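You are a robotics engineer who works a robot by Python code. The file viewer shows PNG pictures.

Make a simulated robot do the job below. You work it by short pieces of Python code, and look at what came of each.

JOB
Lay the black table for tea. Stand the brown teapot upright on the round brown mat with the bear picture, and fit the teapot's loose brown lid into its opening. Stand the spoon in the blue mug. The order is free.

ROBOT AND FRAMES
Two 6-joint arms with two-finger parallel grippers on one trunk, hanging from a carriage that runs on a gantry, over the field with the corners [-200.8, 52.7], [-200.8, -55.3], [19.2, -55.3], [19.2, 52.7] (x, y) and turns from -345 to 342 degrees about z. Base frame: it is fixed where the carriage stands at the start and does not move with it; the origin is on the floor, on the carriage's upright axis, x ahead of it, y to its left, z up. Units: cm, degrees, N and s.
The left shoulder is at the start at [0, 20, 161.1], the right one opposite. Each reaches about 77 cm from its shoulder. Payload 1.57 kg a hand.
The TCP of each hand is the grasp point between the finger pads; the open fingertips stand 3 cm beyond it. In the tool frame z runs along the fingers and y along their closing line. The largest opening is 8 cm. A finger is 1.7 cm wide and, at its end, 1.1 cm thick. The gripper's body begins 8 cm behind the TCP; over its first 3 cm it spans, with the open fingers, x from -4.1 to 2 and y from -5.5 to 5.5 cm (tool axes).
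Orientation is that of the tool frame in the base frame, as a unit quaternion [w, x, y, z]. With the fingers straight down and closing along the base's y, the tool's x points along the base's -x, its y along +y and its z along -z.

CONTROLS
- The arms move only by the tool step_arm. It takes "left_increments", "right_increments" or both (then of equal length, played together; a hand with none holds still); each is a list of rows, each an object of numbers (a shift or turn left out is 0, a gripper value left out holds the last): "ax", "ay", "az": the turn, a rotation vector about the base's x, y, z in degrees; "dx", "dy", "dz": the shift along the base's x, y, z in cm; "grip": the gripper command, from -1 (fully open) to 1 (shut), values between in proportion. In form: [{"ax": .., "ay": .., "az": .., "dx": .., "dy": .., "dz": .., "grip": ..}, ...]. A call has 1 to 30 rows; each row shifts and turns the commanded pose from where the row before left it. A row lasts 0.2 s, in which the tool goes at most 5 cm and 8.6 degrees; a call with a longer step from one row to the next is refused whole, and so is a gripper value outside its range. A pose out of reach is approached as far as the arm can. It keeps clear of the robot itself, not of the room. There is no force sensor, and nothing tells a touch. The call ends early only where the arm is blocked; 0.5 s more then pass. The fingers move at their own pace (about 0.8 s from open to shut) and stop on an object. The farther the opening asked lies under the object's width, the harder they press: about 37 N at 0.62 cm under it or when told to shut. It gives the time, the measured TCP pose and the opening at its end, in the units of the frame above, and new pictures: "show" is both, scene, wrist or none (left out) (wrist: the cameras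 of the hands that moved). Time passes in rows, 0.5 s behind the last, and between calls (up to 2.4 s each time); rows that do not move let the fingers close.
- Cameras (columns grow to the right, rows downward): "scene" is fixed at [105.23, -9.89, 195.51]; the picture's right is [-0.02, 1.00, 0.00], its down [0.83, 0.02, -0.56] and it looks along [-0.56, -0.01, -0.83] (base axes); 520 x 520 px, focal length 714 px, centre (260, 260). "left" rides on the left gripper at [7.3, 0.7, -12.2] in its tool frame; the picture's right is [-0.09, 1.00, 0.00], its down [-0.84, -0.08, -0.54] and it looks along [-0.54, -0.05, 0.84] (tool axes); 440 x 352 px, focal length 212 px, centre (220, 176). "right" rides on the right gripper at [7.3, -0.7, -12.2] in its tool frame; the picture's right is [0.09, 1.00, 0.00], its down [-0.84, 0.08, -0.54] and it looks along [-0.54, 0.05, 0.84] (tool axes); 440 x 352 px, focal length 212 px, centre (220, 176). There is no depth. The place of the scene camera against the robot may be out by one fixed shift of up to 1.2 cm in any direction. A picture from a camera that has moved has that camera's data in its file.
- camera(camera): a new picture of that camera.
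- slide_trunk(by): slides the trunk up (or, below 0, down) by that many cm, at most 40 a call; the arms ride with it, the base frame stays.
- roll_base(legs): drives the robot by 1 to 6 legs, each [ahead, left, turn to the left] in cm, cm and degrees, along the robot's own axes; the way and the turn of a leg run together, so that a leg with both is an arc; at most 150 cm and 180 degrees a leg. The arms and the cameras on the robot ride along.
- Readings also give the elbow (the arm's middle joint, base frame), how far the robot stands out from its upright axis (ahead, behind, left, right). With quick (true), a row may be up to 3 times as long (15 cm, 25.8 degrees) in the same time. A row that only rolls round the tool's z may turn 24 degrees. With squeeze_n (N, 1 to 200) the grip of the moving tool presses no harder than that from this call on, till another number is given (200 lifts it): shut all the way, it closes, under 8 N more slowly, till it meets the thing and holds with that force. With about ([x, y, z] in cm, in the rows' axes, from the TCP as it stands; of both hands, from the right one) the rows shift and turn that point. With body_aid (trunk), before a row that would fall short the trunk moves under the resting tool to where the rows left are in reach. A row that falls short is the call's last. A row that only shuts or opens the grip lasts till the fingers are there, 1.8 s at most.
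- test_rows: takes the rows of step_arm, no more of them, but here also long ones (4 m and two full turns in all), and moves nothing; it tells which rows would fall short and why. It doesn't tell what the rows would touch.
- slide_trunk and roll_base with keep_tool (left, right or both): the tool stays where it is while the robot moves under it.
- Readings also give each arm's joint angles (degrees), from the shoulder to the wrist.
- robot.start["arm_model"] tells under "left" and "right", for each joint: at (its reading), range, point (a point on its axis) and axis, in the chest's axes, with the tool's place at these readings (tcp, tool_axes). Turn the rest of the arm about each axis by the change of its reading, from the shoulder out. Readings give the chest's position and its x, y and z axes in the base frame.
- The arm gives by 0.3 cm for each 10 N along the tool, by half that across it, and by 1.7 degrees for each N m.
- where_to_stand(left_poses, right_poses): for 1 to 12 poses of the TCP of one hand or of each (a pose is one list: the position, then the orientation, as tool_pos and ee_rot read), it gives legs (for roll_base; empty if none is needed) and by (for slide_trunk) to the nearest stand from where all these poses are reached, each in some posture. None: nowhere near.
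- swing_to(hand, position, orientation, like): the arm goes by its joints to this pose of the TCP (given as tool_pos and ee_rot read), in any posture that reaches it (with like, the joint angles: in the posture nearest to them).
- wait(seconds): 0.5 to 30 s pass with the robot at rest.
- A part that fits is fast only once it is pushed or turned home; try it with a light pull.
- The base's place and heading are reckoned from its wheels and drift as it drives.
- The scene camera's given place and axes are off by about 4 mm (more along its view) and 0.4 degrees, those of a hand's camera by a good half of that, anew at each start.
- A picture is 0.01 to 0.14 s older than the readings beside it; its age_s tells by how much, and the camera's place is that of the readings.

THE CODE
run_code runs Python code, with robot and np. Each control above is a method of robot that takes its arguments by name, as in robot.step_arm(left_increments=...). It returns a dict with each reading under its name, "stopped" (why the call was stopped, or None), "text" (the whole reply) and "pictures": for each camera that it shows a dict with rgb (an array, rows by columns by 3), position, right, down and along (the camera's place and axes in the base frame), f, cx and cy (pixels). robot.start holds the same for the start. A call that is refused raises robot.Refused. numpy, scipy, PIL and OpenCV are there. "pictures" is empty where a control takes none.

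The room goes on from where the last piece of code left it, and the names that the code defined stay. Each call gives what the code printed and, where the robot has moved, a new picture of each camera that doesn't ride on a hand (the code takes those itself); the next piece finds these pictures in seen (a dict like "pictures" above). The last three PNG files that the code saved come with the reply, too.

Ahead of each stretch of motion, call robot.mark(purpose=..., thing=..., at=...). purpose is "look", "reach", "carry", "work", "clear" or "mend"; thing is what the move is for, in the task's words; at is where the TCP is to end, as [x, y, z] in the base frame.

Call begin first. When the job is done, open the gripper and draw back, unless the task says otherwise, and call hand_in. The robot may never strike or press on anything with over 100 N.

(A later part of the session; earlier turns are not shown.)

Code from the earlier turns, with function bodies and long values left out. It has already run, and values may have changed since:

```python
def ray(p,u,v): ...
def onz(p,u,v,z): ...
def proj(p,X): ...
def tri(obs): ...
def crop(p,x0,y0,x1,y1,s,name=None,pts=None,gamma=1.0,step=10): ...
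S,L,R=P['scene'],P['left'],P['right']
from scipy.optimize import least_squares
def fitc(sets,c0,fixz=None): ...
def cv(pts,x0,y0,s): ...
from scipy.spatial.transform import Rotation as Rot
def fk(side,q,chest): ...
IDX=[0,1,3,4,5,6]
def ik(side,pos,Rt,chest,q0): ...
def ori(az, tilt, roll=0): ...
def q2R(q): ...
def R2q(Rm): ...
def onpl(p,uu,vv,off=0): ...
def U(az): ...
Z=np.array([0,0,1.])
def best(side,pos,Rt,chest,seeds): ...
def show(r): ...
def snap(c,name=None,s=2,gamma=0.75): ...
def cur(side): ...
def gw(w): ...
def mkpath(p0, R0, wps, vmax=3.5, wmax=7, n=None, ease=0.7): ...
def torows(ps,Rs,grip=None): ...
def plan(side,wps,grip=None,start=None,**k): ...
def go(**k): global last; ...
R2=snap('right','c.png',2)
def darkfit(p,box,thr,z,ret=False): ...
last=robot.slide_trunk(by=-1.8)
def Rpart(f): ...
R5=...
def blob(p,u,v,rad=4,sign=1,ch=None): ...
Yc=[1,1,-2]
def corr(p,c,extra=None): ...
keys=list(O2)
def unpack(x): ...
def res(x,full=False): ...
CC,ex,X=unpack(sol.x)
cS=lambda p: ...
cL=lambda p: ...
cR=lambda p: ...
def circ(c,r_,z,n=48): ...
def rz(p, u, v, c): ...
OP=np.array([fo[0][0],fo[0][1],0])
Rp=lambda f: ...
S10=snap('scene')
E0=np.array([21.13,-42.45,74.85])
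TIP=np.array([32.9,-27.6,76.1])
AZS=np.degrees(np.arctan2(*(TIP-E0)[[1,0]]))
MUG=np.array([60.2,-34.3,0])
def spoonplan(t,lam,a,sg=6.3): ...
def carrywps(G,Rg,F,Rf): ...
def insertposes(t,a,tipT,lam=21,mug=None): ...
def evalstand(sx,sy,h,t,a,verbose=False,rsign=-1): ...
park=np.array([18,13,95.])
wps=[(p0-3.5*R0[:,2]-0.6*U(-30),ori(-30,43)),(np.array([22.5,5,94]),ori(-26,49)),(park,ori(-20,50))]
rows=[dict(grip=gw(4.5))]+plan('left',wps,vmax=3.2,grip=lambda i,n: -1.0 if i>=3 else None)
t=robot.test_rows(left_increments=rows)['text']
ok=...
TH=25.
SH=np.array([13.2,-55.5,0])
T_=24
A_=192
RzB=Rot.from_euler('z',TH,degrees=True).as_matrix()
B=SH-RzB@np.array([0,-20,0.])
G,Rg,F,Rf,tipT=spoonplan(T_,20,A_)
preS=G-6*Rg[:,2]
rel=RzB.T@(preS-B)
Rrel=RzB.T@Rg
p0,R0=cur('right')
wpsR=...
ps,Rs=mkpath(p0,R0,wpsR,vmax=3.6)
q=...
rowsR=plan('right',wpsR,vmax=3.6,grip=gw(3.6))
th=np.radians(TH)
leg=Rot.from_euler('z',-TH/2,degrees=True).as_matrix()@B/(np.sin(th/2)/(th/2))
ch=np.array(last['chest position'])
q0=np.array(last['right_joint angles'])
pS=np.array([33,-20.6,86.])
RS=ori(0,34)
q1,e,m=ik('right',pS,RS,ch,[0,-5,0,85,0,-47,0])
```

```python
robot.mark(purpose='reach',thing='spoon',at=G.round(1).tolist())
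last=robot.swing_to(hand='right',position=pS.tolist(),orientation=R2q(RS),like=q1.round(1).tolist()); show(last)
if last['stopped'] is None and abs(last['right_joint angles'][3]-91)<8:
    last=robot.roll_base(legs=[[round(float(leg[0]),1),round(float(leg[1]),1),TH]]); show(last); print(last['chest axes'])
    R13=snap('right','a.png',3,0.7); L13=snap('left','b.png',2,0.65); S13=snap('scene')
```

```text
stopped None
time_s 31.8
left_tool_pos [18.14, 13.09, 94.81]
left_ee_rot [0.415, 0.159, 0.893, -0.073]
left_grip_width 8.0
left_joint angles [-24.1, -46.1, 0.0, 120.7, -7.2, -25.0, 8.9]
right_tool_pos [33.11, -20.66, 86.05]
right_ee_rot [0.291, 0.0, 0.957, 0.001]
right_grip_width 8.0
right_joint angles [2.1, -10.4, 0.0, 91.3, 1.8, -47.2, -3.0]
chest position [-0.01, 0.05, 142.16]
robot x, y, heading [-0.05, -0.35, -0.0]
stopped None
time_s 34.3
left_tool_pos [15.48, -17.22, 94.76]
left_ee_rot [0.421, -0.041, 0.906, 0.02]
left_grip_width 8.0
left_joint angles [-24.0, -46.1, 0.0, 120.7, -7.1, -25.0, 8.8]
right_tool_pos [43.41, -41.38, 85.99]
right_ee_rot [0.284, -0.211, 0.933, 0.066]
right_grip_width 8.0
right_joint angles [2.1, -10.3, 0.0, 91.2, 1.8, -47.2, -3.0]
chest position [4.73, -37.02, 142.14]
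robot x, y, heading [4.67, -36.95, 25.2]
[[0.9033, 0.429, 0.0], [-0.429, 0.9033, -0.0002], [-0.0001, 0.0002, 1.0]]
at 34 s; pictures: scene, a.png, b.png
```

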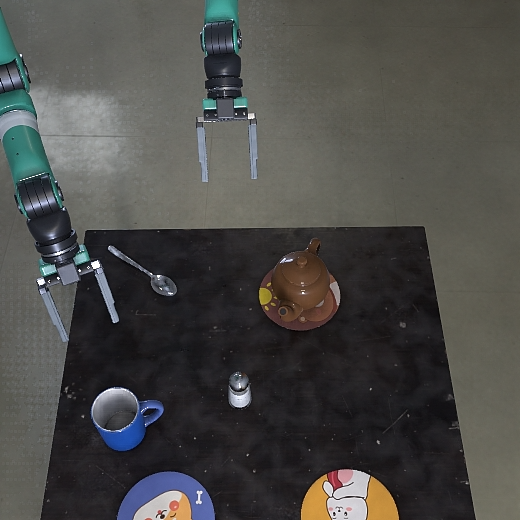

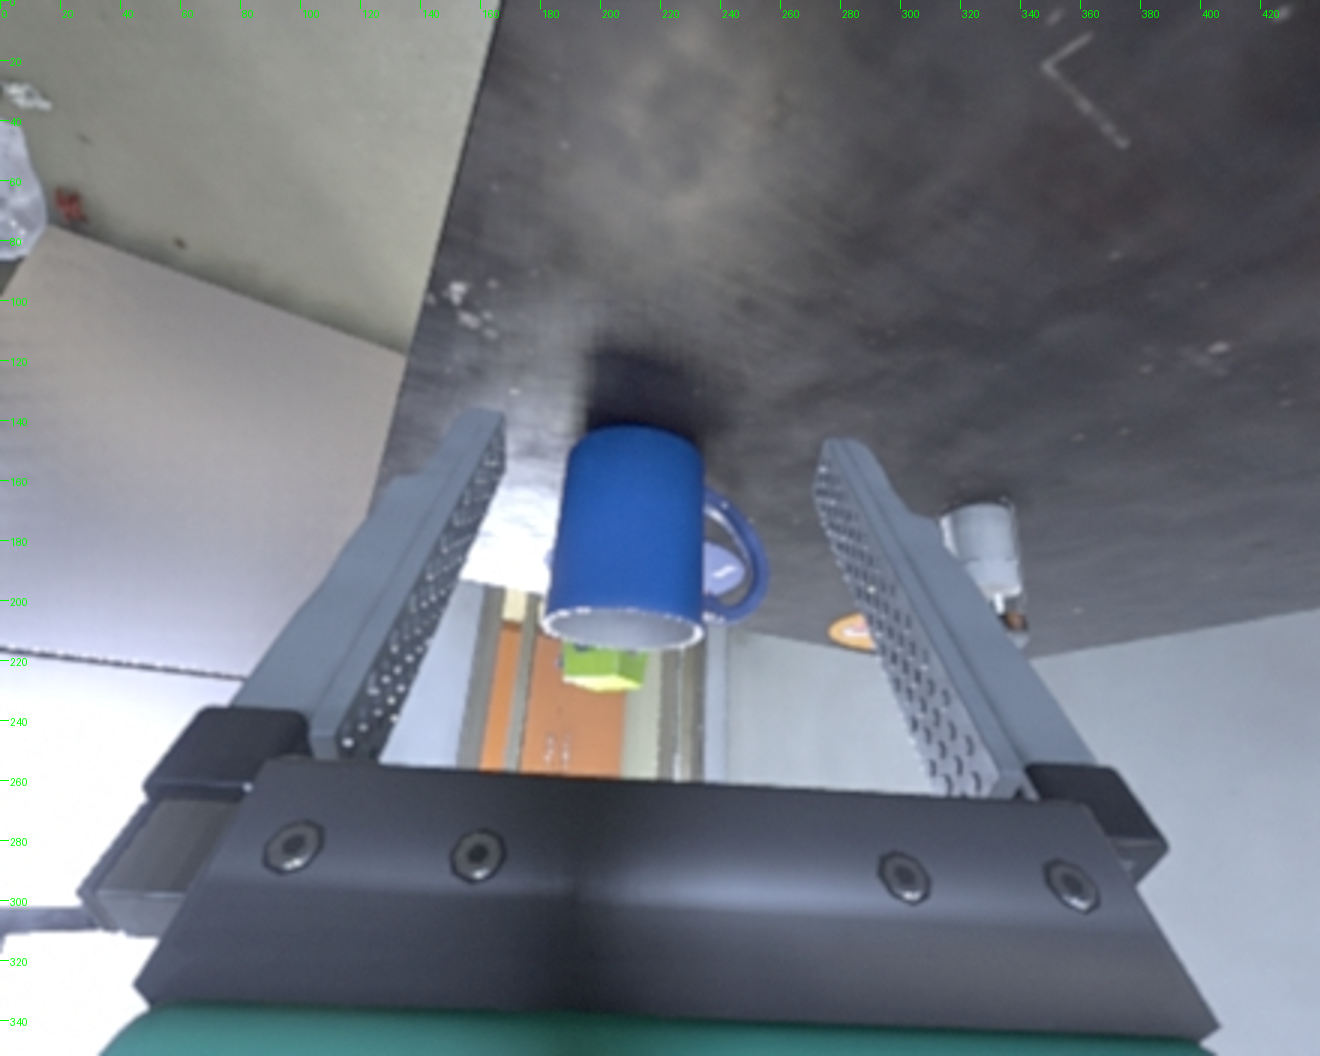

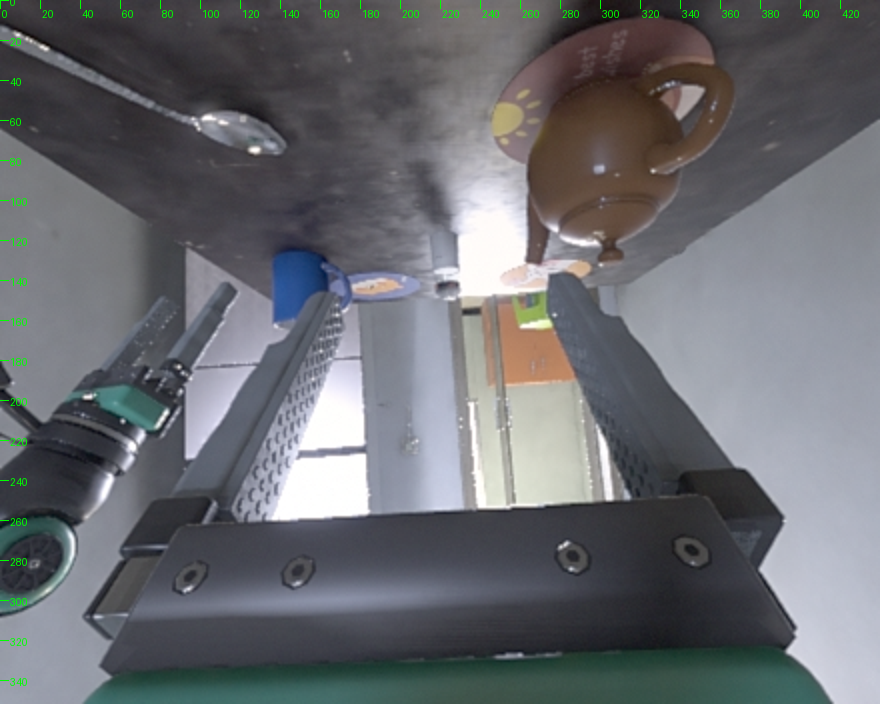

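```python
corner=tri([(cR(R2),74.3,57),(cR(R5),62.5,59.5),(cR(R),135,50.3)]); send=tri([(cR(R2),114,62),(cR(R5),106,64.5),(cR(R),157,52.6)]); tB=X[keys.index('tB')]
print(corner,send)
pairs=[]
for nm,Xw,p,uv in [('corner',corner[0],cR(R13),(349,22)),('end',send[0],cR(R13),(374.5,47.5)),('tip',TIP,cL(L13),(143,75)),('neck',np.array([28.86,-32.59,76.2]),cL(L13),(98,60)),
    ('ray1',X[keys.index('ray1')],cL(L13),blob(L13,259,46.5,4,1,Yc)),('ray2',X[keys.index('ray2')],cL(L13),blob(L13,266.5,50,4,1,Yc)),('tB',tB,cL(L13),blob(L13,236,72,4))]:
    Y=onz(p,*uv,Xw[2]); print(nm,Xw.round(2),Y.round(2),(Y-Xw).round(2),proj(p,Xw).round(1),np.round(uv,1))
m13=cv([(543,624),(570,611),(620,607),(680,617),(705,632),(680,645),(625,648),(565,639)],0,0,3)
for z in (83.8,84,84.2): print(fitc([(cR(R13),m13)],[60,-34,84,4],fixz=z))
crop(R13,170,130,270,230,9,'a.png',gamma=0.7,pts=proj(cR(R13),np.r_[circ(MUG,4.1,84.0),circ(MUG,3.73,74.9)]))
crop(L13,0,0,160,90,7,'b.png',gamma=0.7,pts=proj(cL(L13),np.array([E0,[22.03,-41.26,74.81],[23.42,-39.36,74.84],[25.13,-37.26,75.32],[27.02,-34.94,75.86],[28.86,-32.59,76.2],TIP])))
crop(L13,240,0,380,140,7,'c.png',gamma=0.6)
```

```text
(array([ 36.65, -34.63,  75.36]), [0.06, 0.04, 0.04]) (array([ 36.76, -31.23,  74.74]), [0.05, 0.05, 0.03])
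corner [ 36.65 -34.63  75.36] [ 36.41 -35.4   75.36] [-0.24 -0.77  0.  ] [352.1  30.6] [349  22]
end [ 36.76 -31.23  74.74] [ 36.65 -31.31  74.74] [-0.11 -0.08  0.  ] [373.6  49. ] [374.5  47.5]
tip [ 32.9 -27.6  76.1] [ 32.77 -27.39  76.1 ] [-0.13  0.21  0.  ] [141.9  75.6] [143  75]
neck [ 28.86 -32.59  76.2 ] [ 28.82 -32.21  76.2 ] [-0.04  0.38  0.  ] [95.4 60.4] [98 60]
ray1 [29.54 -9.29 74.77] [29.6  -9.18 74.77] [0.06 0.11 0.  ] [260.9  46.8] [261.6  47.1]
ray2 [30.65 -8.24 74.78] [30.77 -8.17 74.78] [0.12 0.07 0.  ] [266.1  51.9] [266.4  52.5]
tB [ 35.2  -12.79  74.52] [ 38.18 -11.35  74.52] [2.97 1.44 0.  ] [233.3  70.7] [239.5  80.3]
(array([ 61.63, -33.35,  83.8 ,   4.15]), np.float64(0.096))
(array([ 60.91, -33.7 ,  84.  ,   4.05]), np.float64(0.094))
(array([ 60.2 , -34.04,  84.2 ,   3.95]), np.float64(0.091))
at 34 s; pictures: a.png, b.png, c.png
```

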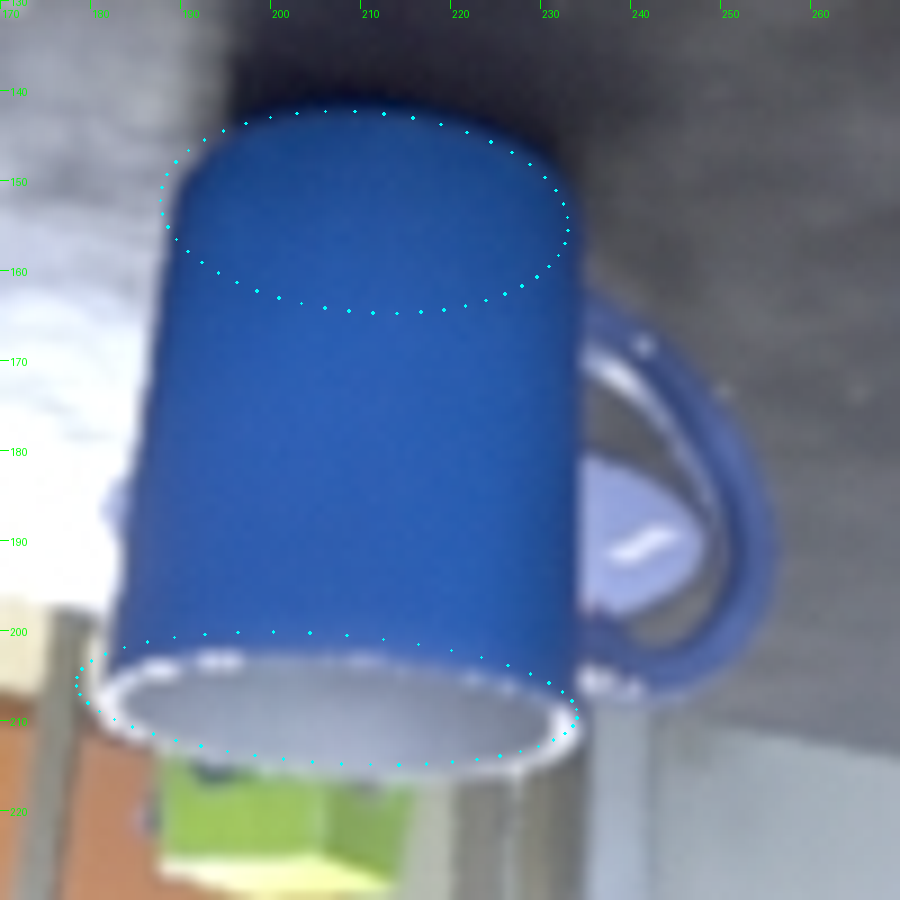

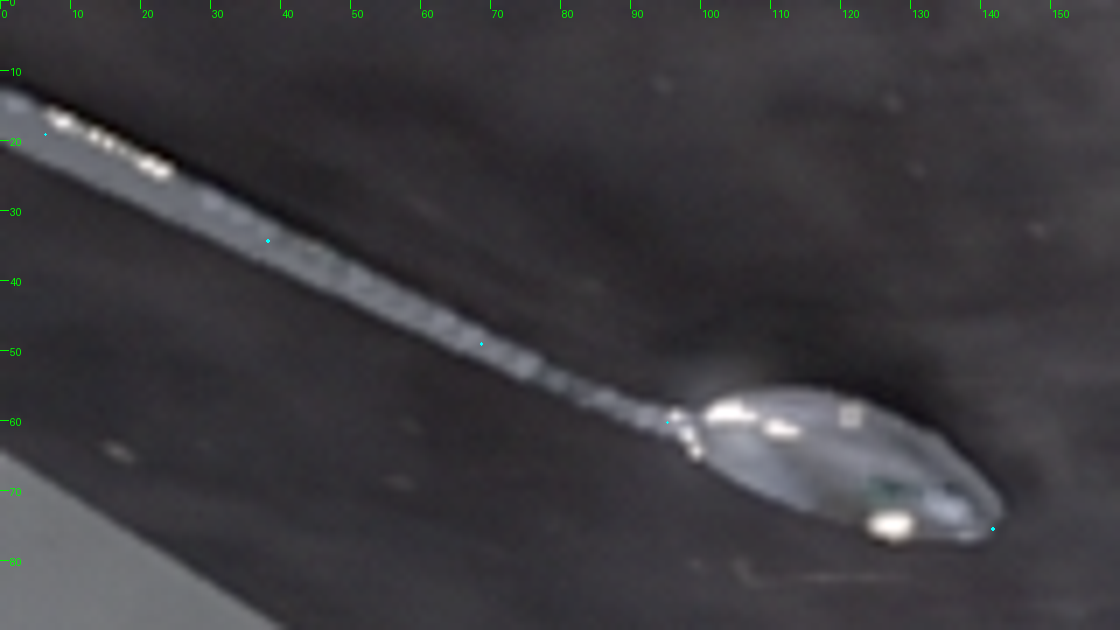

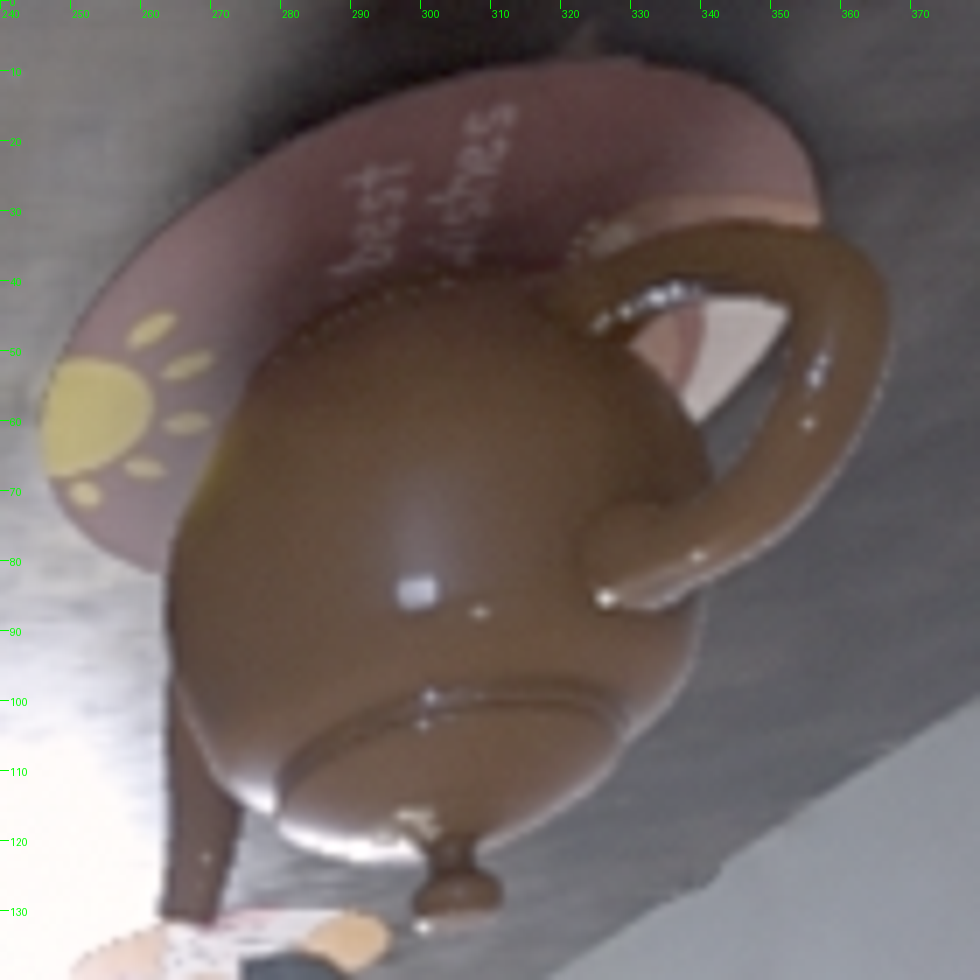

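```python
MUG=np.array([60.25,-34.1,0])
def ikw(pos,Rt,q):
    A=np.array(last['chest axes']).T; c=np.array(last['chest position'])
    return ik('right',A.T@(pos-c),A.T@Rt,np.zeros(3),q)
def fkw(q):
    A=np.array(last['chest axes']).T; c=np.array(last['chest position'])
    p_,R_,pts=fk('right',q,np.zeros(3)); return A@p_+c,A@R_
p0,R0=cur('right')
preS=G-5.5*Rg[:,2]+[0,0.1,0]
wpsR=[(np.array([31,-40.6,84.2]),ori(40,32)),(preS,Rg)]
ps,Rs=mkpath(p0,R0,wpsR,vmax=3.4); q=last['right_joint angles']; ok=True
for p_,R_ in zip(ps,Rs):
    q,e,m=ikw(p_,R_.as_matrix(),q); print(p_.round(1),q[IDX].round(0),round(e,2)); ok&=e<0.2
rowsR=plan('right',wpsR,vmax=3.4,grip=gw(3.4))
t=robot.test_rows(right_increments=rowsR+plan('right',[(G,Rg)],start=(preS,Rg)))['text']; print(t)
if ok and 'every row' in t:
    go(right_increments=rowsR+[dict()])
    R14=snap('right'); L14=snap('left','b.png',2,0.65); S14=snap('scene')
    sppts=np.array([E0,[22.03,-41.26,74.81],[23.42,-39.36,74.84],[25.13,-37.26,75.32],[27.02,-34.94,75.86],[28.86,-32.59,76.2],TIP])
    crop(R14,150,0,300,230,4,'a.png',gamma=0.7,pts=proj(cR(R14),sppts))
```

```text
[ 43.4 -41.4  86. ] [  2. -10.  91.   2. -47.  -3.] 0.0
[ 42.2 -41.3  85.8] [  1. -12.  92.   2. -47.  -4.] 0.0
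[ 40.2 -41.2  85.6] [ -0. -15.  94.   3. -46.  -5.] 0.0
[ 37.6 -41.   85.2] [ -3. -18.  96.   3. -45.  -6.] 0.0
[ 34.7 -40.8  84.8] [ -6. -22.  98.   3. -43.  -6.] 0.0
[ 31.6 -40.6  84.3] [-12. -26.  99.   2. -41.  -3.] 0.0
[ 28.7 -40.5  83.8] [-19. -28. 100.  -1. -42.   1.] 0.0
[ 26.1 -40.3  83.4] [-26. -29. 101.  -3. -44.   7.] 0.0
[ 24.1 -40.2  83. ] [-33. -30. 101.  -5. -46.  12.] 0.0
[ 22.9 -40.1  82.8] [-38. -30. 101.  -6. -47.  15.] 0.0
every row is in reach
stopped None
time_s 36.7
left_tool_pos [15.48, -17.26, 94.77]
left_ee_rot [0.421, -0.041, 0.906, 0.02]
left_grip_width 8.0
left_joint angles [-24.8, -46.1, 0.0, 120.7, -8.7, -25.1, 10.9]
right_tool_pos [22.93, -40.03, 82.74]
right_ee_rot [0.185, -0.426, 0.881, 0.089]
right_grip_width 3.45
right_joint angles [-38.7, -30.1, 0.0, 100.9, -7.0, -47.8, 16.3]
chest position [4.74, -37.06, 142.14]
robot x, y, heading [4.69, -36.99, 25.2]
at 37 s; pictures: scene, b.png, a.png
```

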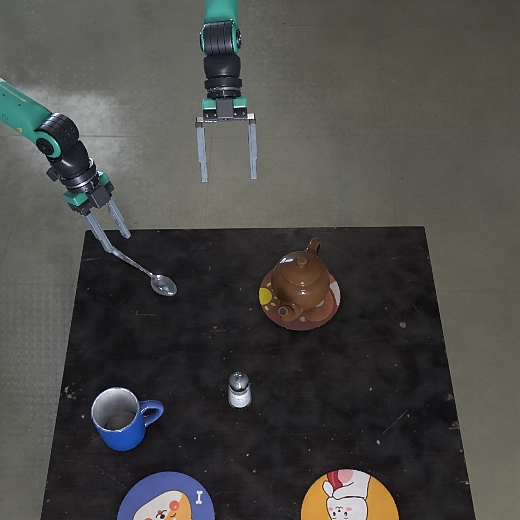

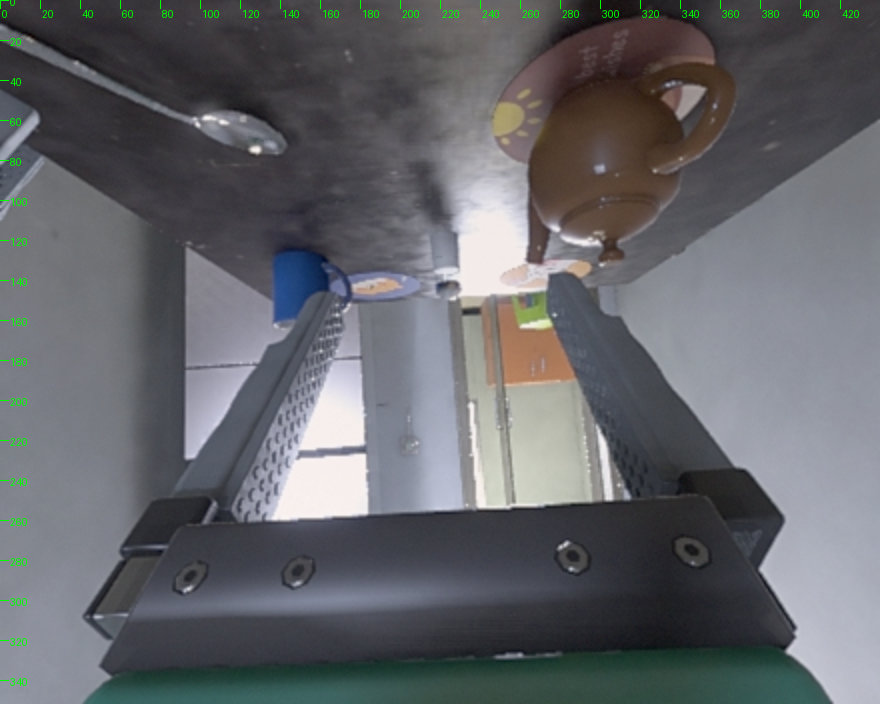

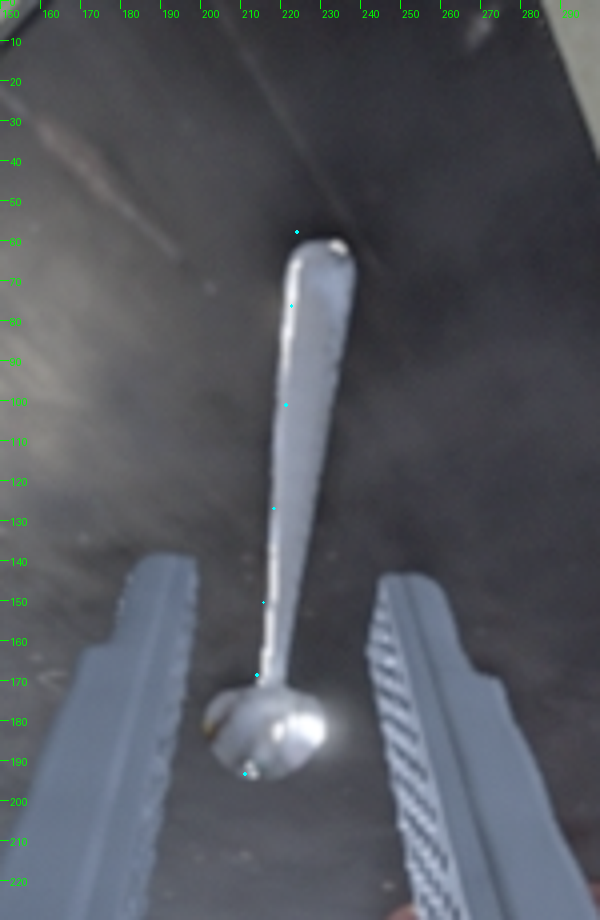

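```python
cr=np.array(cv([(322,240),(319,300),(306,400),(294,500),(281,600),(273,670),(268,700),(258,780)],150,0,4))
cl=np.array(cv([(0,110),(60,137),(160,186),(268,236),(380,289),(480,338),(560,376),(620,403),(665,421),(1003,520)],0,0,7))
CL=[]
for u_,v_ in cr:
    zs=np.arange(74.0,77,0.01); Xs=np.array([onz(cR(R14),u_,v_,z) for z in zs]); uv=proj(cL(L14),Xs)
    e=uv[:,1]-np.interp(uv[:,0],cl[:,0],cl[:,1]); i=np.argmin(np.abs(e)); print(Xs[i].round(2),uv[i].round(1),'s',((Xs[i]-E0)@U(AZS)).round(1)); CL.append(Xs[i])
print('end',onz(cR(R14),*cr[0],74.85).round(2),'tip',tri([(cR(R14),*cr[-1]),(cL(L14),143.3,74.3)]))
for a_,b_ in [((286,270),(356,270)),((275,450),(327,450)),((268,550),(306,550))]:
    print('width',np.linalg.norm(onz(cR(R14),150+a_[0]/4,a_[1]/4,75.2)-onz(cR(R14),150+b_[0]/4,b_[1]/4,75.2)).round(2))
p0,R0=cur('right'); w=last['right_grip_width']
print('cam in tool',(R0.T@(R14['position']-p0)).round(2))
for sy in(-1,1): print([proj(cR(R14),p0+R0@np.array([sx*.85,sy*w/2,3])).round(1) for sx in (1,-1)])
print('seen',(150+195/4,557/4),(150+381/4,576/4))
crop(R14,0,0,440,352,2,'a.png',gamma=0.7,step=20)
```

```text
[ 20.21 -43.03  76.99] [-68.1  11.6] s -1.0
[ 20.84 -42.1   76.85] [-49.4  15.7] s 0.1
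[ 22.89 -39.34  75.03] [ 1.8 16.5] s 3.5
[ 24.48 -37.35  75.47] [32.9 31.2] s 6.1
[ 26.45 -34.93  76.01] [65.8 46.9] s 9.2
[ 28.1  -32.84  76.44] [90.3 58.3] s 11.9
[ 29.15 -31.57  76.41] [104.   62.8] s 13.5
[ 33.02 -26.63  75.86] [148.3  74.3] s 19.8
end [ 20.81 -42.07  74.85] tip (array([ 32.53, -27.25,  76.22]), [0.06, 0.06])
width 1.33
width 1.21
width 1.01
cam in tool [  7.23  -0.44 -12.16]
[array([196.7, 135.2]), array([196. , 155.1])]
[array([241.8, 139. ]), array([238.8, 158.5])]
seen (198.75, 139.25) (245.25, 144.0)
at 37 s; pictures: a.png
```

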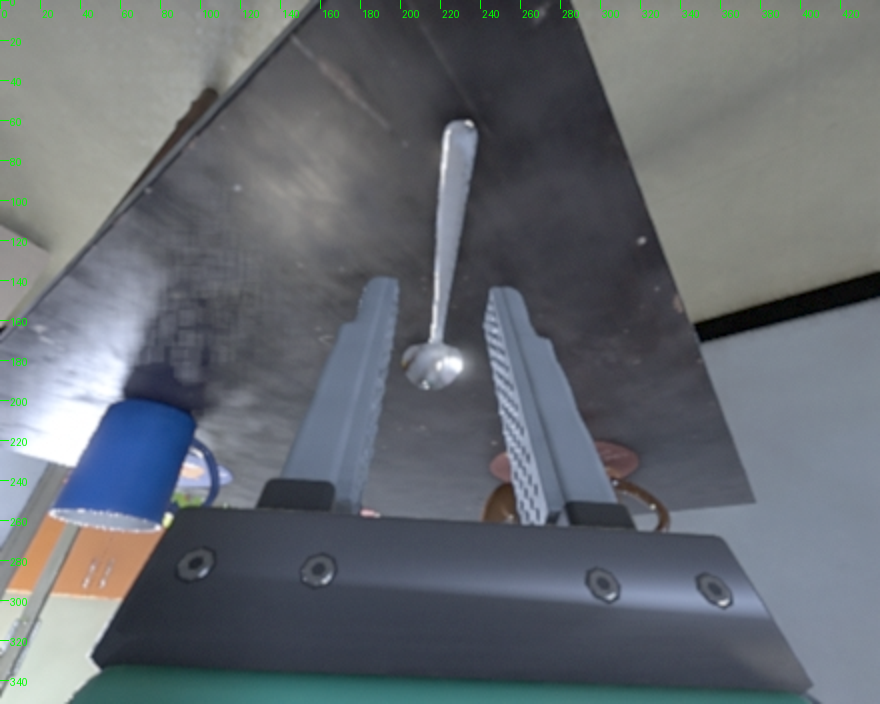

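```python
nS=U(AZS+90)
G=E0*[1,1,0]+6.6*U(AZS)+0.34*nS+(74.76+0.85*np.sin(np.radians(T_)))*Z-3*Rg[:,2]; print(G)
robot.mark(purpose='reach',thing='spoon',at=G.round(1).tolist())
rows=plan('right',[(G,Rg)],vmax=1.7,grip=gw(2.6))+[dict(),dict(grip=1.0)]
go(right_increments=rows,squeeze_n=35)
R15=snap('right'); L15=snap('left'); S15=snap('scene')
crop(R15,150,30,300,260,4,'a.png',gamma=0.7)
crop(L15,0,0,160,90,7,'b.png',gamma=0.7)
```

```text
[ 24.2051953  -38.02270793  77.84636252]
stopped None
time_s 38.7
left_tool_pos [15.48, -17.26, 94.77]
left_ee_rot [0.421, -0.041, 0.906, 0.02]
left_grip_width 8.0
left_joint angles [-24.8, -46.1, 0.0, 120.7, -8.8, -25.1, 10.9]
right_tool_pos [24.29, -38.05, 77.91]
right_ee_rot [0.186, -0.424, 0.882, 0.092]
right_grip_width 0.87
right_joint angles [-36.1, -21.6, 0.0, 82.9, -6.3, -37.6, 14.3]
chest position [4.74, -37.05, 142.14]
robot x, y, heading [4.69, -36.99, 25.2]
at 39 s; pictures: scene, a.png, b.png
```

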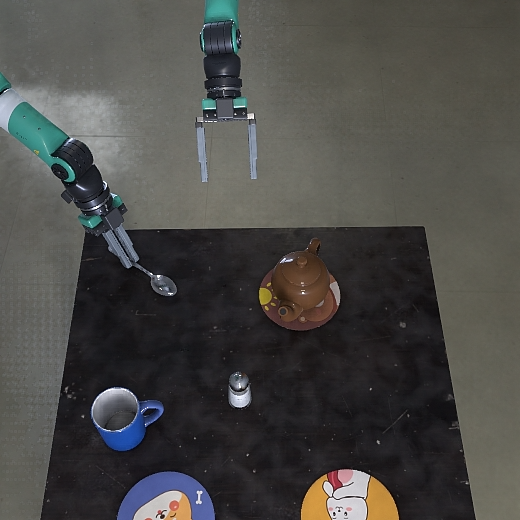

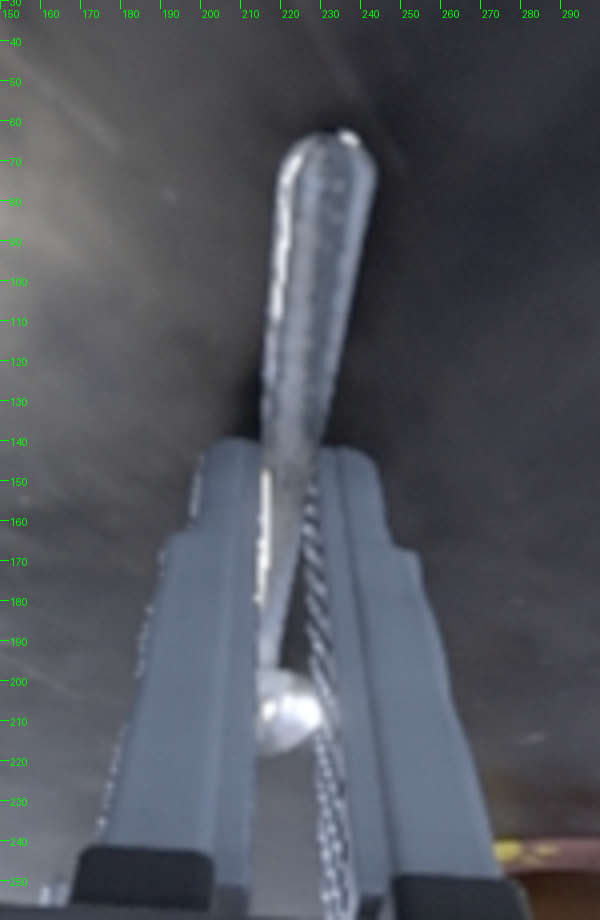

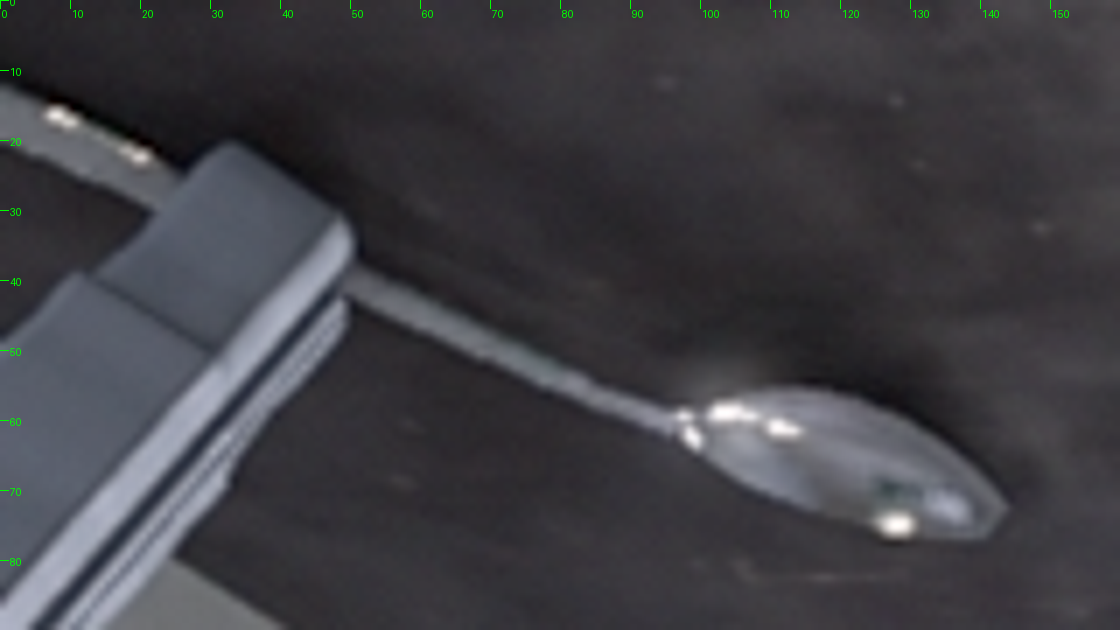

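```python
pG,RGs=cur('right')
tipW=np.array([32.6,-27.3,76.15]); tipT=RGs.T@(tipW-pG); print('tipT',tipT.round(2)); tipT[1]*=0.5
ins=insertposes(T_,A_,tipT)
H=ins[0][0]+0.3*Z; RH=ins[0][1]
q=np.array(last['right_joint angles'])
ql,e,_=ikw(pG+3*Z+0.6*U(20),RGs,q); print(ql.round(0),e)
qh,e,_=ikw(H,RH,[-5,10,0,85,-28,-39,-148]); print(qh.round(0),e)
wps=[(pG+2.2*Z+0.2*U(20),RGs)]
for s in (0.12,0.25,0.4,0.55,0.7,0.85):
    p_,R_=fkw(ql+(qh-ql)*s)
    bump=np.interp(s,[0,.12,.4,.7,.85,1],[0,0.9,2.4,4.0,3.2,0])
    wps.append((p_+bump*Z+np.array([0,-1.5,0])*np.sin(np.pi*s),R_))
wps.append((H,RH))
ps,Rs=mkpath(pG,RGs,wps,vmax=4.0,wmax=7.5,ease=0.45,n=27); ok=True
for p_,R_ in zip(ps,Rs.as_matrix()):
    q,e,m=ikw(p_,R_,q); tp=p_+R_@tipT; print(p_.round(1),'tip',tp.round(1),'dmug',np.linalg.norm((tp-MUG)[:2]).round(1),q[IDX].round(0),round(e,2)); ok&=e<0.2
rowsC=torows(ps,Rs)
print(max(np.linalg.norm([r_['ax'],r_['ay'],r_['az']]) for r_ in rowsC),max(np.linalg.norm([r_['dx'],r_['dy'],r_['dz']]) for r_ in rowsC))
print(robot.test_rows(right_increments=rowsC)['text'])
for p_,R_ in ins:
    q,e,m=ikw(p_,R_,q); print(p_.round(1),q[IDX].round(0),round(e,2))
```

```text
tipT [-11.7    0.2    7.12]
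[-34. -24.   0.  93.  -4. -45.  10.] 2.2734102951766434e-10
[  -6.    9.    0.   86.  -27.  -40. -148.] 2.475840505841005e-14
[ 24.3 -38.   77.9] tip [ 32.7 -27.4  76.1] dmug 28.4 [-36. -21.  82.  -6. -38.  14.] 0.0
[ 24.4 -38.   79.9] tip [ 32.8 -27.3  78.2] dmug 28.2 [-35. -23.  90.  -5. -43.  13.] 0.0
[ 24.9 -37.8  81. ] tip [ 32.8 -26.7  79.4] dmug 28.4 [-35. -24.  92.  -6. -45.  10.] 0.0
[ 25.9 -37.3  81.8] tip [ 33.2 -25.8  80.3] dmug 28.3 [-34. -23.  94.  -6. -46.   4.] 0.0
[ 27.3 -36.7  82.5] tip [ 33.8 -24.7  81.1] dmug 28.1 [-32. -22.  95.  -6. -46.  -3.] 0.0
[ 28.7 -36.2  83.2] tip [ 34.3 -23.7  81.9] dmug 27.9 [-29. -21.  95.  -6. -46. -11.] 0.0
[ 30.  -35.7  83.9] tip [ 34.7 -22.9  82.6] dmug 27.9 [-28. -20.  96.  -7. -47. -17.] 0.0
[ 31.4 -35.3  84.6] tip [ 35.1 -22.2  83.2] dmug 27.8 [-27. -19.  96.  -8. -47. -24.] 0.0
[ 32.8 -34.9  85.4] tip [ 35.5 -21.6  83.7] dmug 27.7 [-25. -18.  97.  -8. -47. -32.] 0.0
[ 34.3 -34.5  86.3] tip [ 36.  -21.1  84.1] dmug 27.5 [-24. -17.  97.  -9. -48. -39.] 0.0
[ 35.9 -34.2  87.2] tip [ 36.6 -20.8  84.5] dmug 27.1 [-23. -16.  98. -10. -48. -46.] 0.0
[ 37.5 -33.8  88.2] tip [ 37.3 -20.6  84.8] dmug 26.6 [-21. -14.  98. -10. -48. -54.] 0.0
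[ 39.1 -33.6  89.3] tip [ 38.2 -20.6  85.1] dmug 25.9 [-20. -13.  99. -11. -48. -62.] 0.0
[ 40.8 -33.3  90.4] tip [ 39.2 -20.8  85.2] dmug 24.9 [-19. -11.  99. -12. -49. -69.] 0.0
[ 42.5 -33.1  91.6] tip [ 40.3 -21.1  85.4] dmug 23.8 [-17. -10.  99. -12. -49. -77.] 0.0
[ 44.2 -33.   92.8] tip [ 41.5 -21.7  85.6] dmug 22.5 [-16.  -8. 100. -13. -49. -85.] 0.0
[ 45.8 -32.9  94.1] tip [ 43.  -22.4  85.8] dmug 20.9 [-15.  -6. 100. -14. -50. -92.] 0.0
[ 47.5 -32.9  95.3] tip [ 44.5 -23.2  86.1] dmug 19.1 [ -14.   -5.  100.  -15.  -51. -100.] 0.0
[ 49.1 -32.9  96.5] tip [ 46.1 -24.1  86.3] dmug 17.3 [ -13.   -3.  100.  -15.  -50. -107.] 0.0
[ 50.6 -32.9  97.4] tip [ 47.8 -25.2  86.4] dmug 15.3 [ -12.   -1.   99.  -17.  -50. -113.] 0.0
[ 52.  -33.   98.3] tip [ 49.5 -26.4  86.6] dmug 13.2 [ -11.    1.   98.  -18.  -50. -120.] 0.0
[ 53.4 -33.1  99. ] tip [ 51.3 -27.6  86.7] dmug 11.1 [ -10.    2.   97.  -19.  -49. -126.] 0.0
[ 54.7 -33.2  99.4] tip [ 52.9 -28.8  86.6] dmug 9.0 [  -9.    4.   95.  -20.  -47. -131.] 0.0
[ 55.8 -33.4  99.7] tip [ 54.5 -30.   86.5] dmug 7.0 [  -9.    5.   93.  -22.  -46. -135.] 0.0
[ 56.9 -33.6  99.9] tip [ 56.  -31.2  86.5] dmug 5.1 [  -8.    6.   91.  -23.  -45. -139.] 0.0
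[ 57.9 -33.8 100.1] tip [ 57.4 -32.3  86.5] dmug 3.3 [  -8.    7.   89.  -25.  -43. -142.] 0.0
[ 58.7 -34.  100.2] tip [ 58.7 -33.3  86.5] dmug 1.8 [  -7.    8.   87.  -26.  -41. -145.] 0.0
[ 59.4 -34.2 100.2] tip [ 59.8 -34.2  86.5] dmug 0.5 [  -6.    9.   86.  -27.  -40. -148.] 0.0
7.301821865499428 2.104588311754486
every row is in reach
[ 59.4 -34.2  99.9] [  -6.    9.   85.  -28.  -39. -147.] 0.0
[ 60.4 -34.   95.7] [  -5.   14.   72.  -27.  -35. -147.] 0.0
[ 61.7 -33.7  91.5] [  -4.   22.   53.  -26.  -31. -145.] 0.0
[ 62.6 -33.5  88.7] [  -3.   32.   31.  -32.  -22. -138.] 0.0
at 39 s; pictures: scene
```

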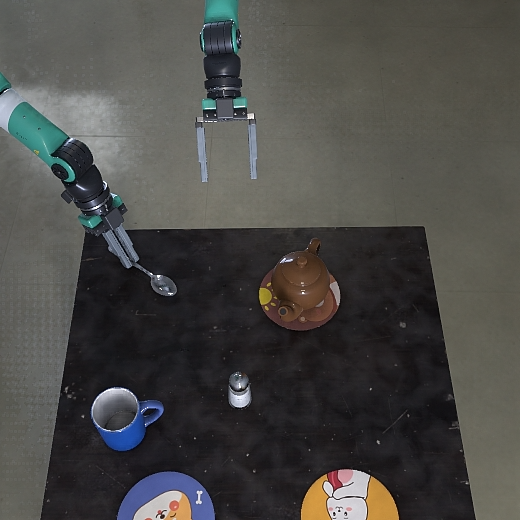

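```python
robot.mark(purpose='carry',thing='spoon',at=ins[-1][0].round(1).tolist())
go(right_increments=rowsC)
R16=snap('right'); L16=snap('left'); S16=snap('scene')
p0,R0=cur('right'); tp=p0+R0@tipT; print(tp)
pts=np.r_[circ(MUG,3.95,84.2),[tp]]
crop(R16,140,30,320,290,4,'a.png',gamma=0.7,pts=proj(cR(R16),pts))
crop(S16,50,300,190,460,6,'b.png',gamma=0.7,pts=proj(cS(S16),pts))
crop(L16,100,110,200,250,6,'c.png',gamma=0.7,pts=proj(cL(L16),pts))
```

```text
stopped None
time_s 44.7
left_tool_pos [15.47, -17.25, 94.77]
left_ee_rot [0.421, -0.041, 0.906, 0.02]
left_grip_width 8.0
left_joint angles [-24.9, -46.1, 0.0, 120.7, -8.8, -25.1, 10.9]
right_tool_pos [59.41, -34.13, 100.21]
right_ee_rot [-0.052, 0.862, 0.093, 0.496]
right_grip_width 0.87
right_joint angles [-6.4, 8.9, 0.0, 86.4, -26.8, -40.2, -149.0]
chest position [4.73, -37.05, 142.14]
robot x, y, heading [4.69, -36.99, 25.2]
[ 59.70645414 -34.20617724  86.51359242]
at 45 s; pictures: scene, a.png, b.png, c.png
```

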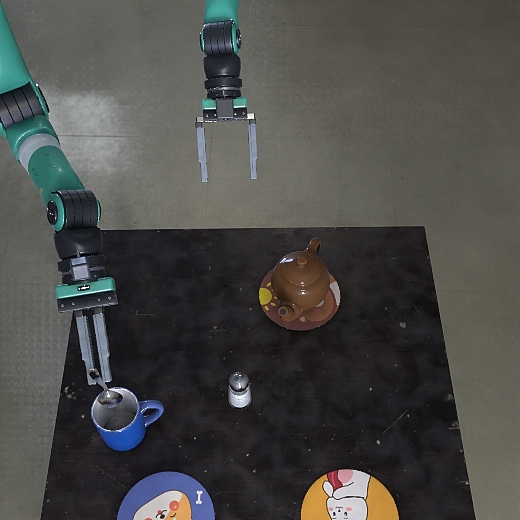

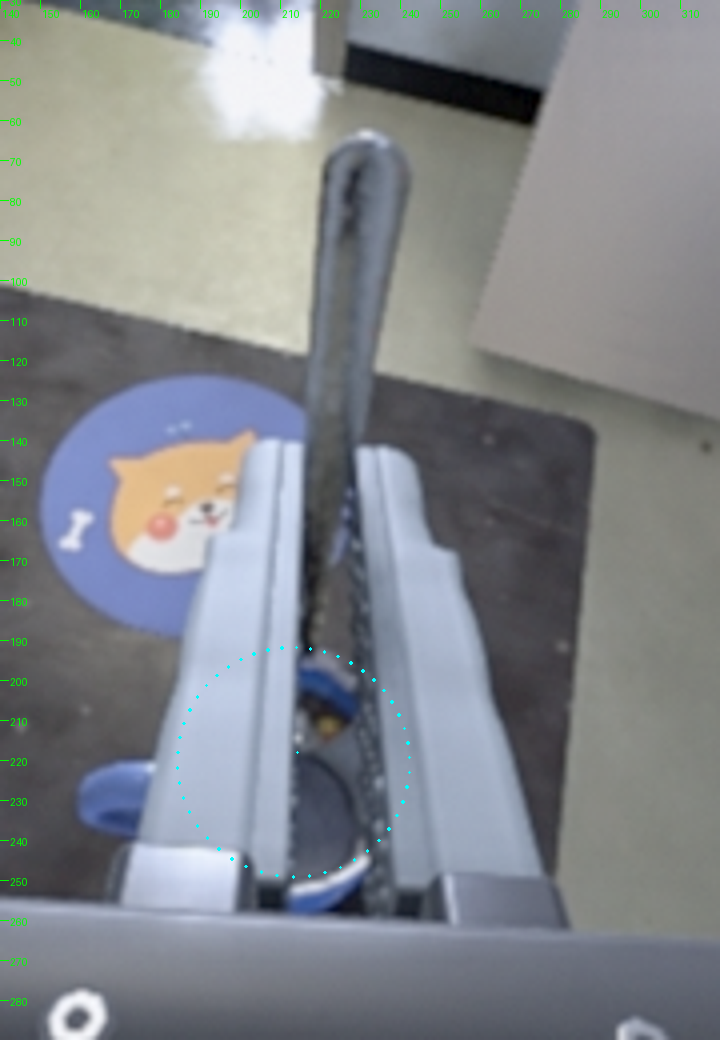

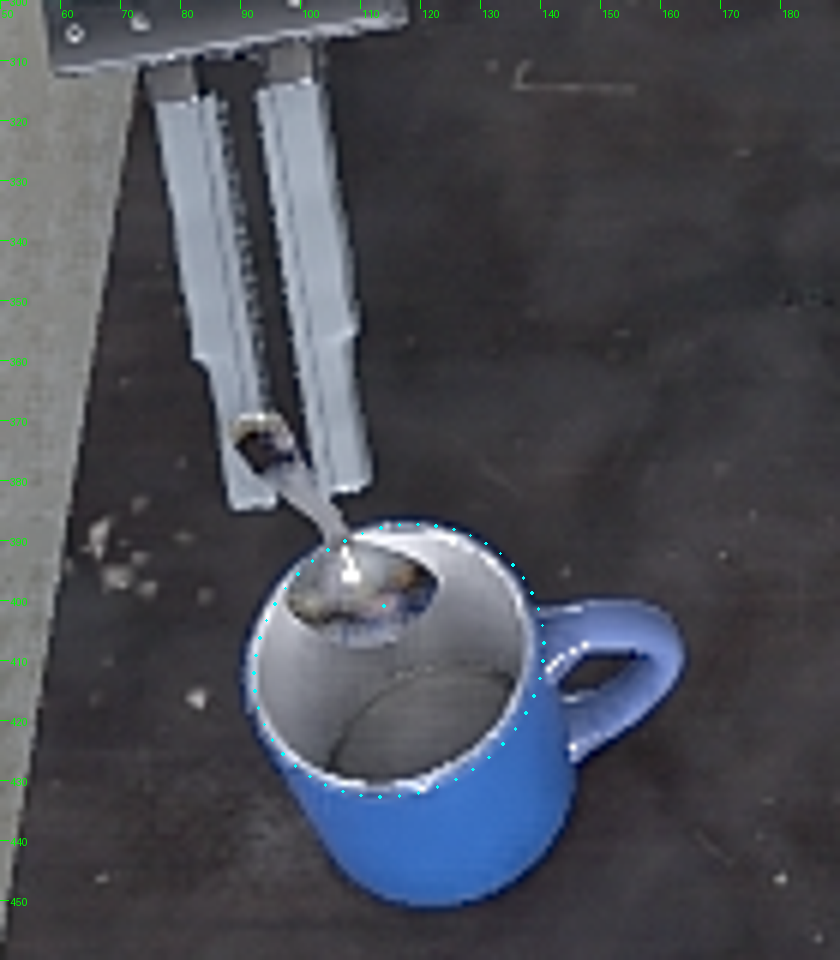

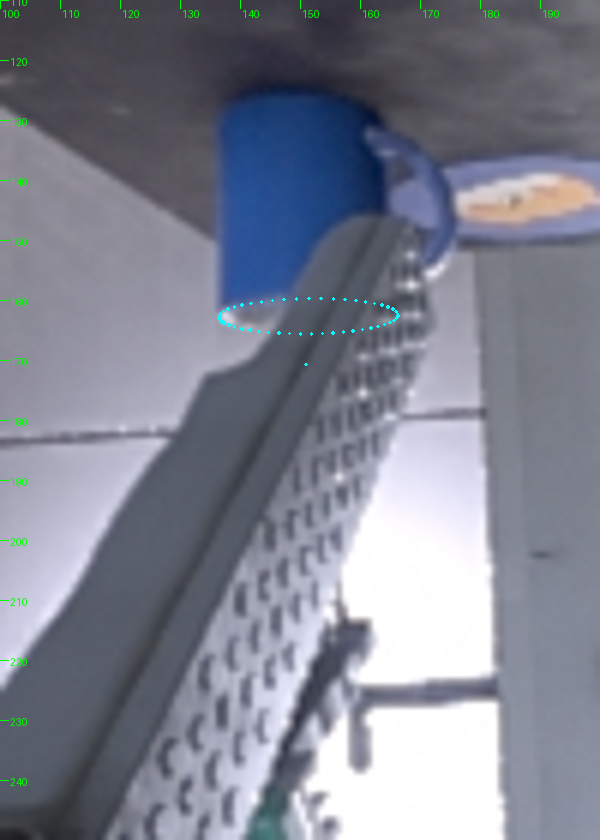

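```python
ms=cv([(245,665),(290,560),(400,519),(500,555),(538,640),(505,735),(380,792),(275,750)],50,300,6)
fm=fitc([(cS(S16),ms)],[60,-34,84,4],fixz=84.15); print('scene rim',fm)
fl=cv([(224,522),(262,440),(330,385),(420,367),(497,385)],80,370,9)
for z in (74.8,75.1,75.4,75.7,76.0):
    d=[np.linalg.norm(onz(cS(S),u_,v_,z)[:2]-fm[0][:2]) for u_,v_ in fl]; print(z,np.round(d,2))
bowl=p0+R0@(tipT+3.2*(np.array([0,0,2.4])-tipT)/np.linalg.norm(np.array([0,0,2.4])-tipT))
print('bowl by hand',bowl.round(2),'by scene',onz(cS(S16),50+362/6,300+588/6,bowl[2]).round(2))
print('hand cam rim',[onz(cR(R16),140+a/4,30+b/4,84.2).round(2) for a,b in [(290,893),(330,880),(365,858),(320,660),(355,680)]])
hp=np.array([onz(cR(R16),140+a/4,30+b/4,84.2)[:2] for a,b in [(290,893),(330,880),(365,858),(320,660),(355,680)]])
s=least_squares(lambda c:np.linalg.norm(hp-c,axis=1)-3.8,MUG[:2]); print(s.x.round(2),s.fun.round(2))
print('tip by hand cam',onz(cR(R16),215.5,218.5,tp[2]).round(2),'cam in tool',(R0.T@(R16['position']-p0)).round(2))
```

```text
scene rim (array([ 60.08, -34.36,  84.15,   4.02]), np.float64(0.064))
74.8 [3.41 3.45 3.49 3.45 3.49]
75.1 [3.34 3.33 3.35 3.33 3.41]
75.4 [3.27 3.21 3.21 3.21 3.34]
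75.7 [3.2  3.09 3.08 3.1  3.27]
76.0 [3.14 2.98 2.94 2.98 3.2 ]
bowl by hand [ 60.15 -34.08  89.68] by scene [ 60.53 -34.14  89.68]
hand cam rim [array([ 55.93, -35.15,  84.2 ]), array([ 56.65, -36.28,  84.2 ]), array([ 57.62, -37.21,  84.2 ]), array([ 63.85, -34.02,  84.2 ]), array([ 63.47, -35.42,  84.2 ])]
[ 59.86 -34.22] [ 0.24  0.01 -0.07  0.19  0.01]
tip by hand cam [ 59.7  -34.35  86.51] cam in tool [  7.25  -0.85 -12.33]
at 45 s; pictures: none, as the robot has not moved
```

```python
MUG=np.array([59.95,-34.2,0])
ins=insertposes(T_,A_,tipT,mug=MUG)
ins[-1]=(ins[-1][0]-0.12*Z,ins[-1][1])
rows=plan('right',ins[1:],vmax=1.9,ease=0.85)
t=robot.test_rows(right_increments=rows)['text']; print(len(rows),t)
if 'every row' in t:
    robot.mark(purpose='carry',thing='spoon',at=ins[-1][0].round(1).tolist())
    go(right_increments=rows)
    R17=snap('right'); L17=snap('left'); S17=snap('scene')
    p0,R0=cur('right'); tp=p0+R0@tipT; print(tp)
    crop(R17,140,30,320,290,4,'a.png',gamma=0.7)
    crop(S17,50,340,190,470,7,'b.png',gamma=0.7)
    crop(L17,100,110,200,250,6,'c.png',gamma=0.7)
```

```text
10 every row is in reach
stopped None
time_s 47.3
left_tool_pos [15.5, -17.25, 94.77]
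left_ee_rot [0.421, -0.041, 0.906, 0.02]
left_grip_width 8.0
left_joint angles [-24.8, -46.1, 0.0, 120.7, -8.8, -25.1, 10.9]
right_tool_pos [62.44, -33.71, 88.7]
right_ee_rot [-0.041, 0.918, 0.095, 0.382]
right_grip_width 0.87
right_joint angles [-2.8, 29.9, 0.0, 34.9, -29.6, -23.6, -140.8]
chest position [4.76, -37.05, 142.15]
robot x, y, heading [4.69, -36.99, 25.2]
[ 59.33080937 -34.43116094  75.37715761]
at 47 s; pictures: scene, a.png, b.png, c.png
```

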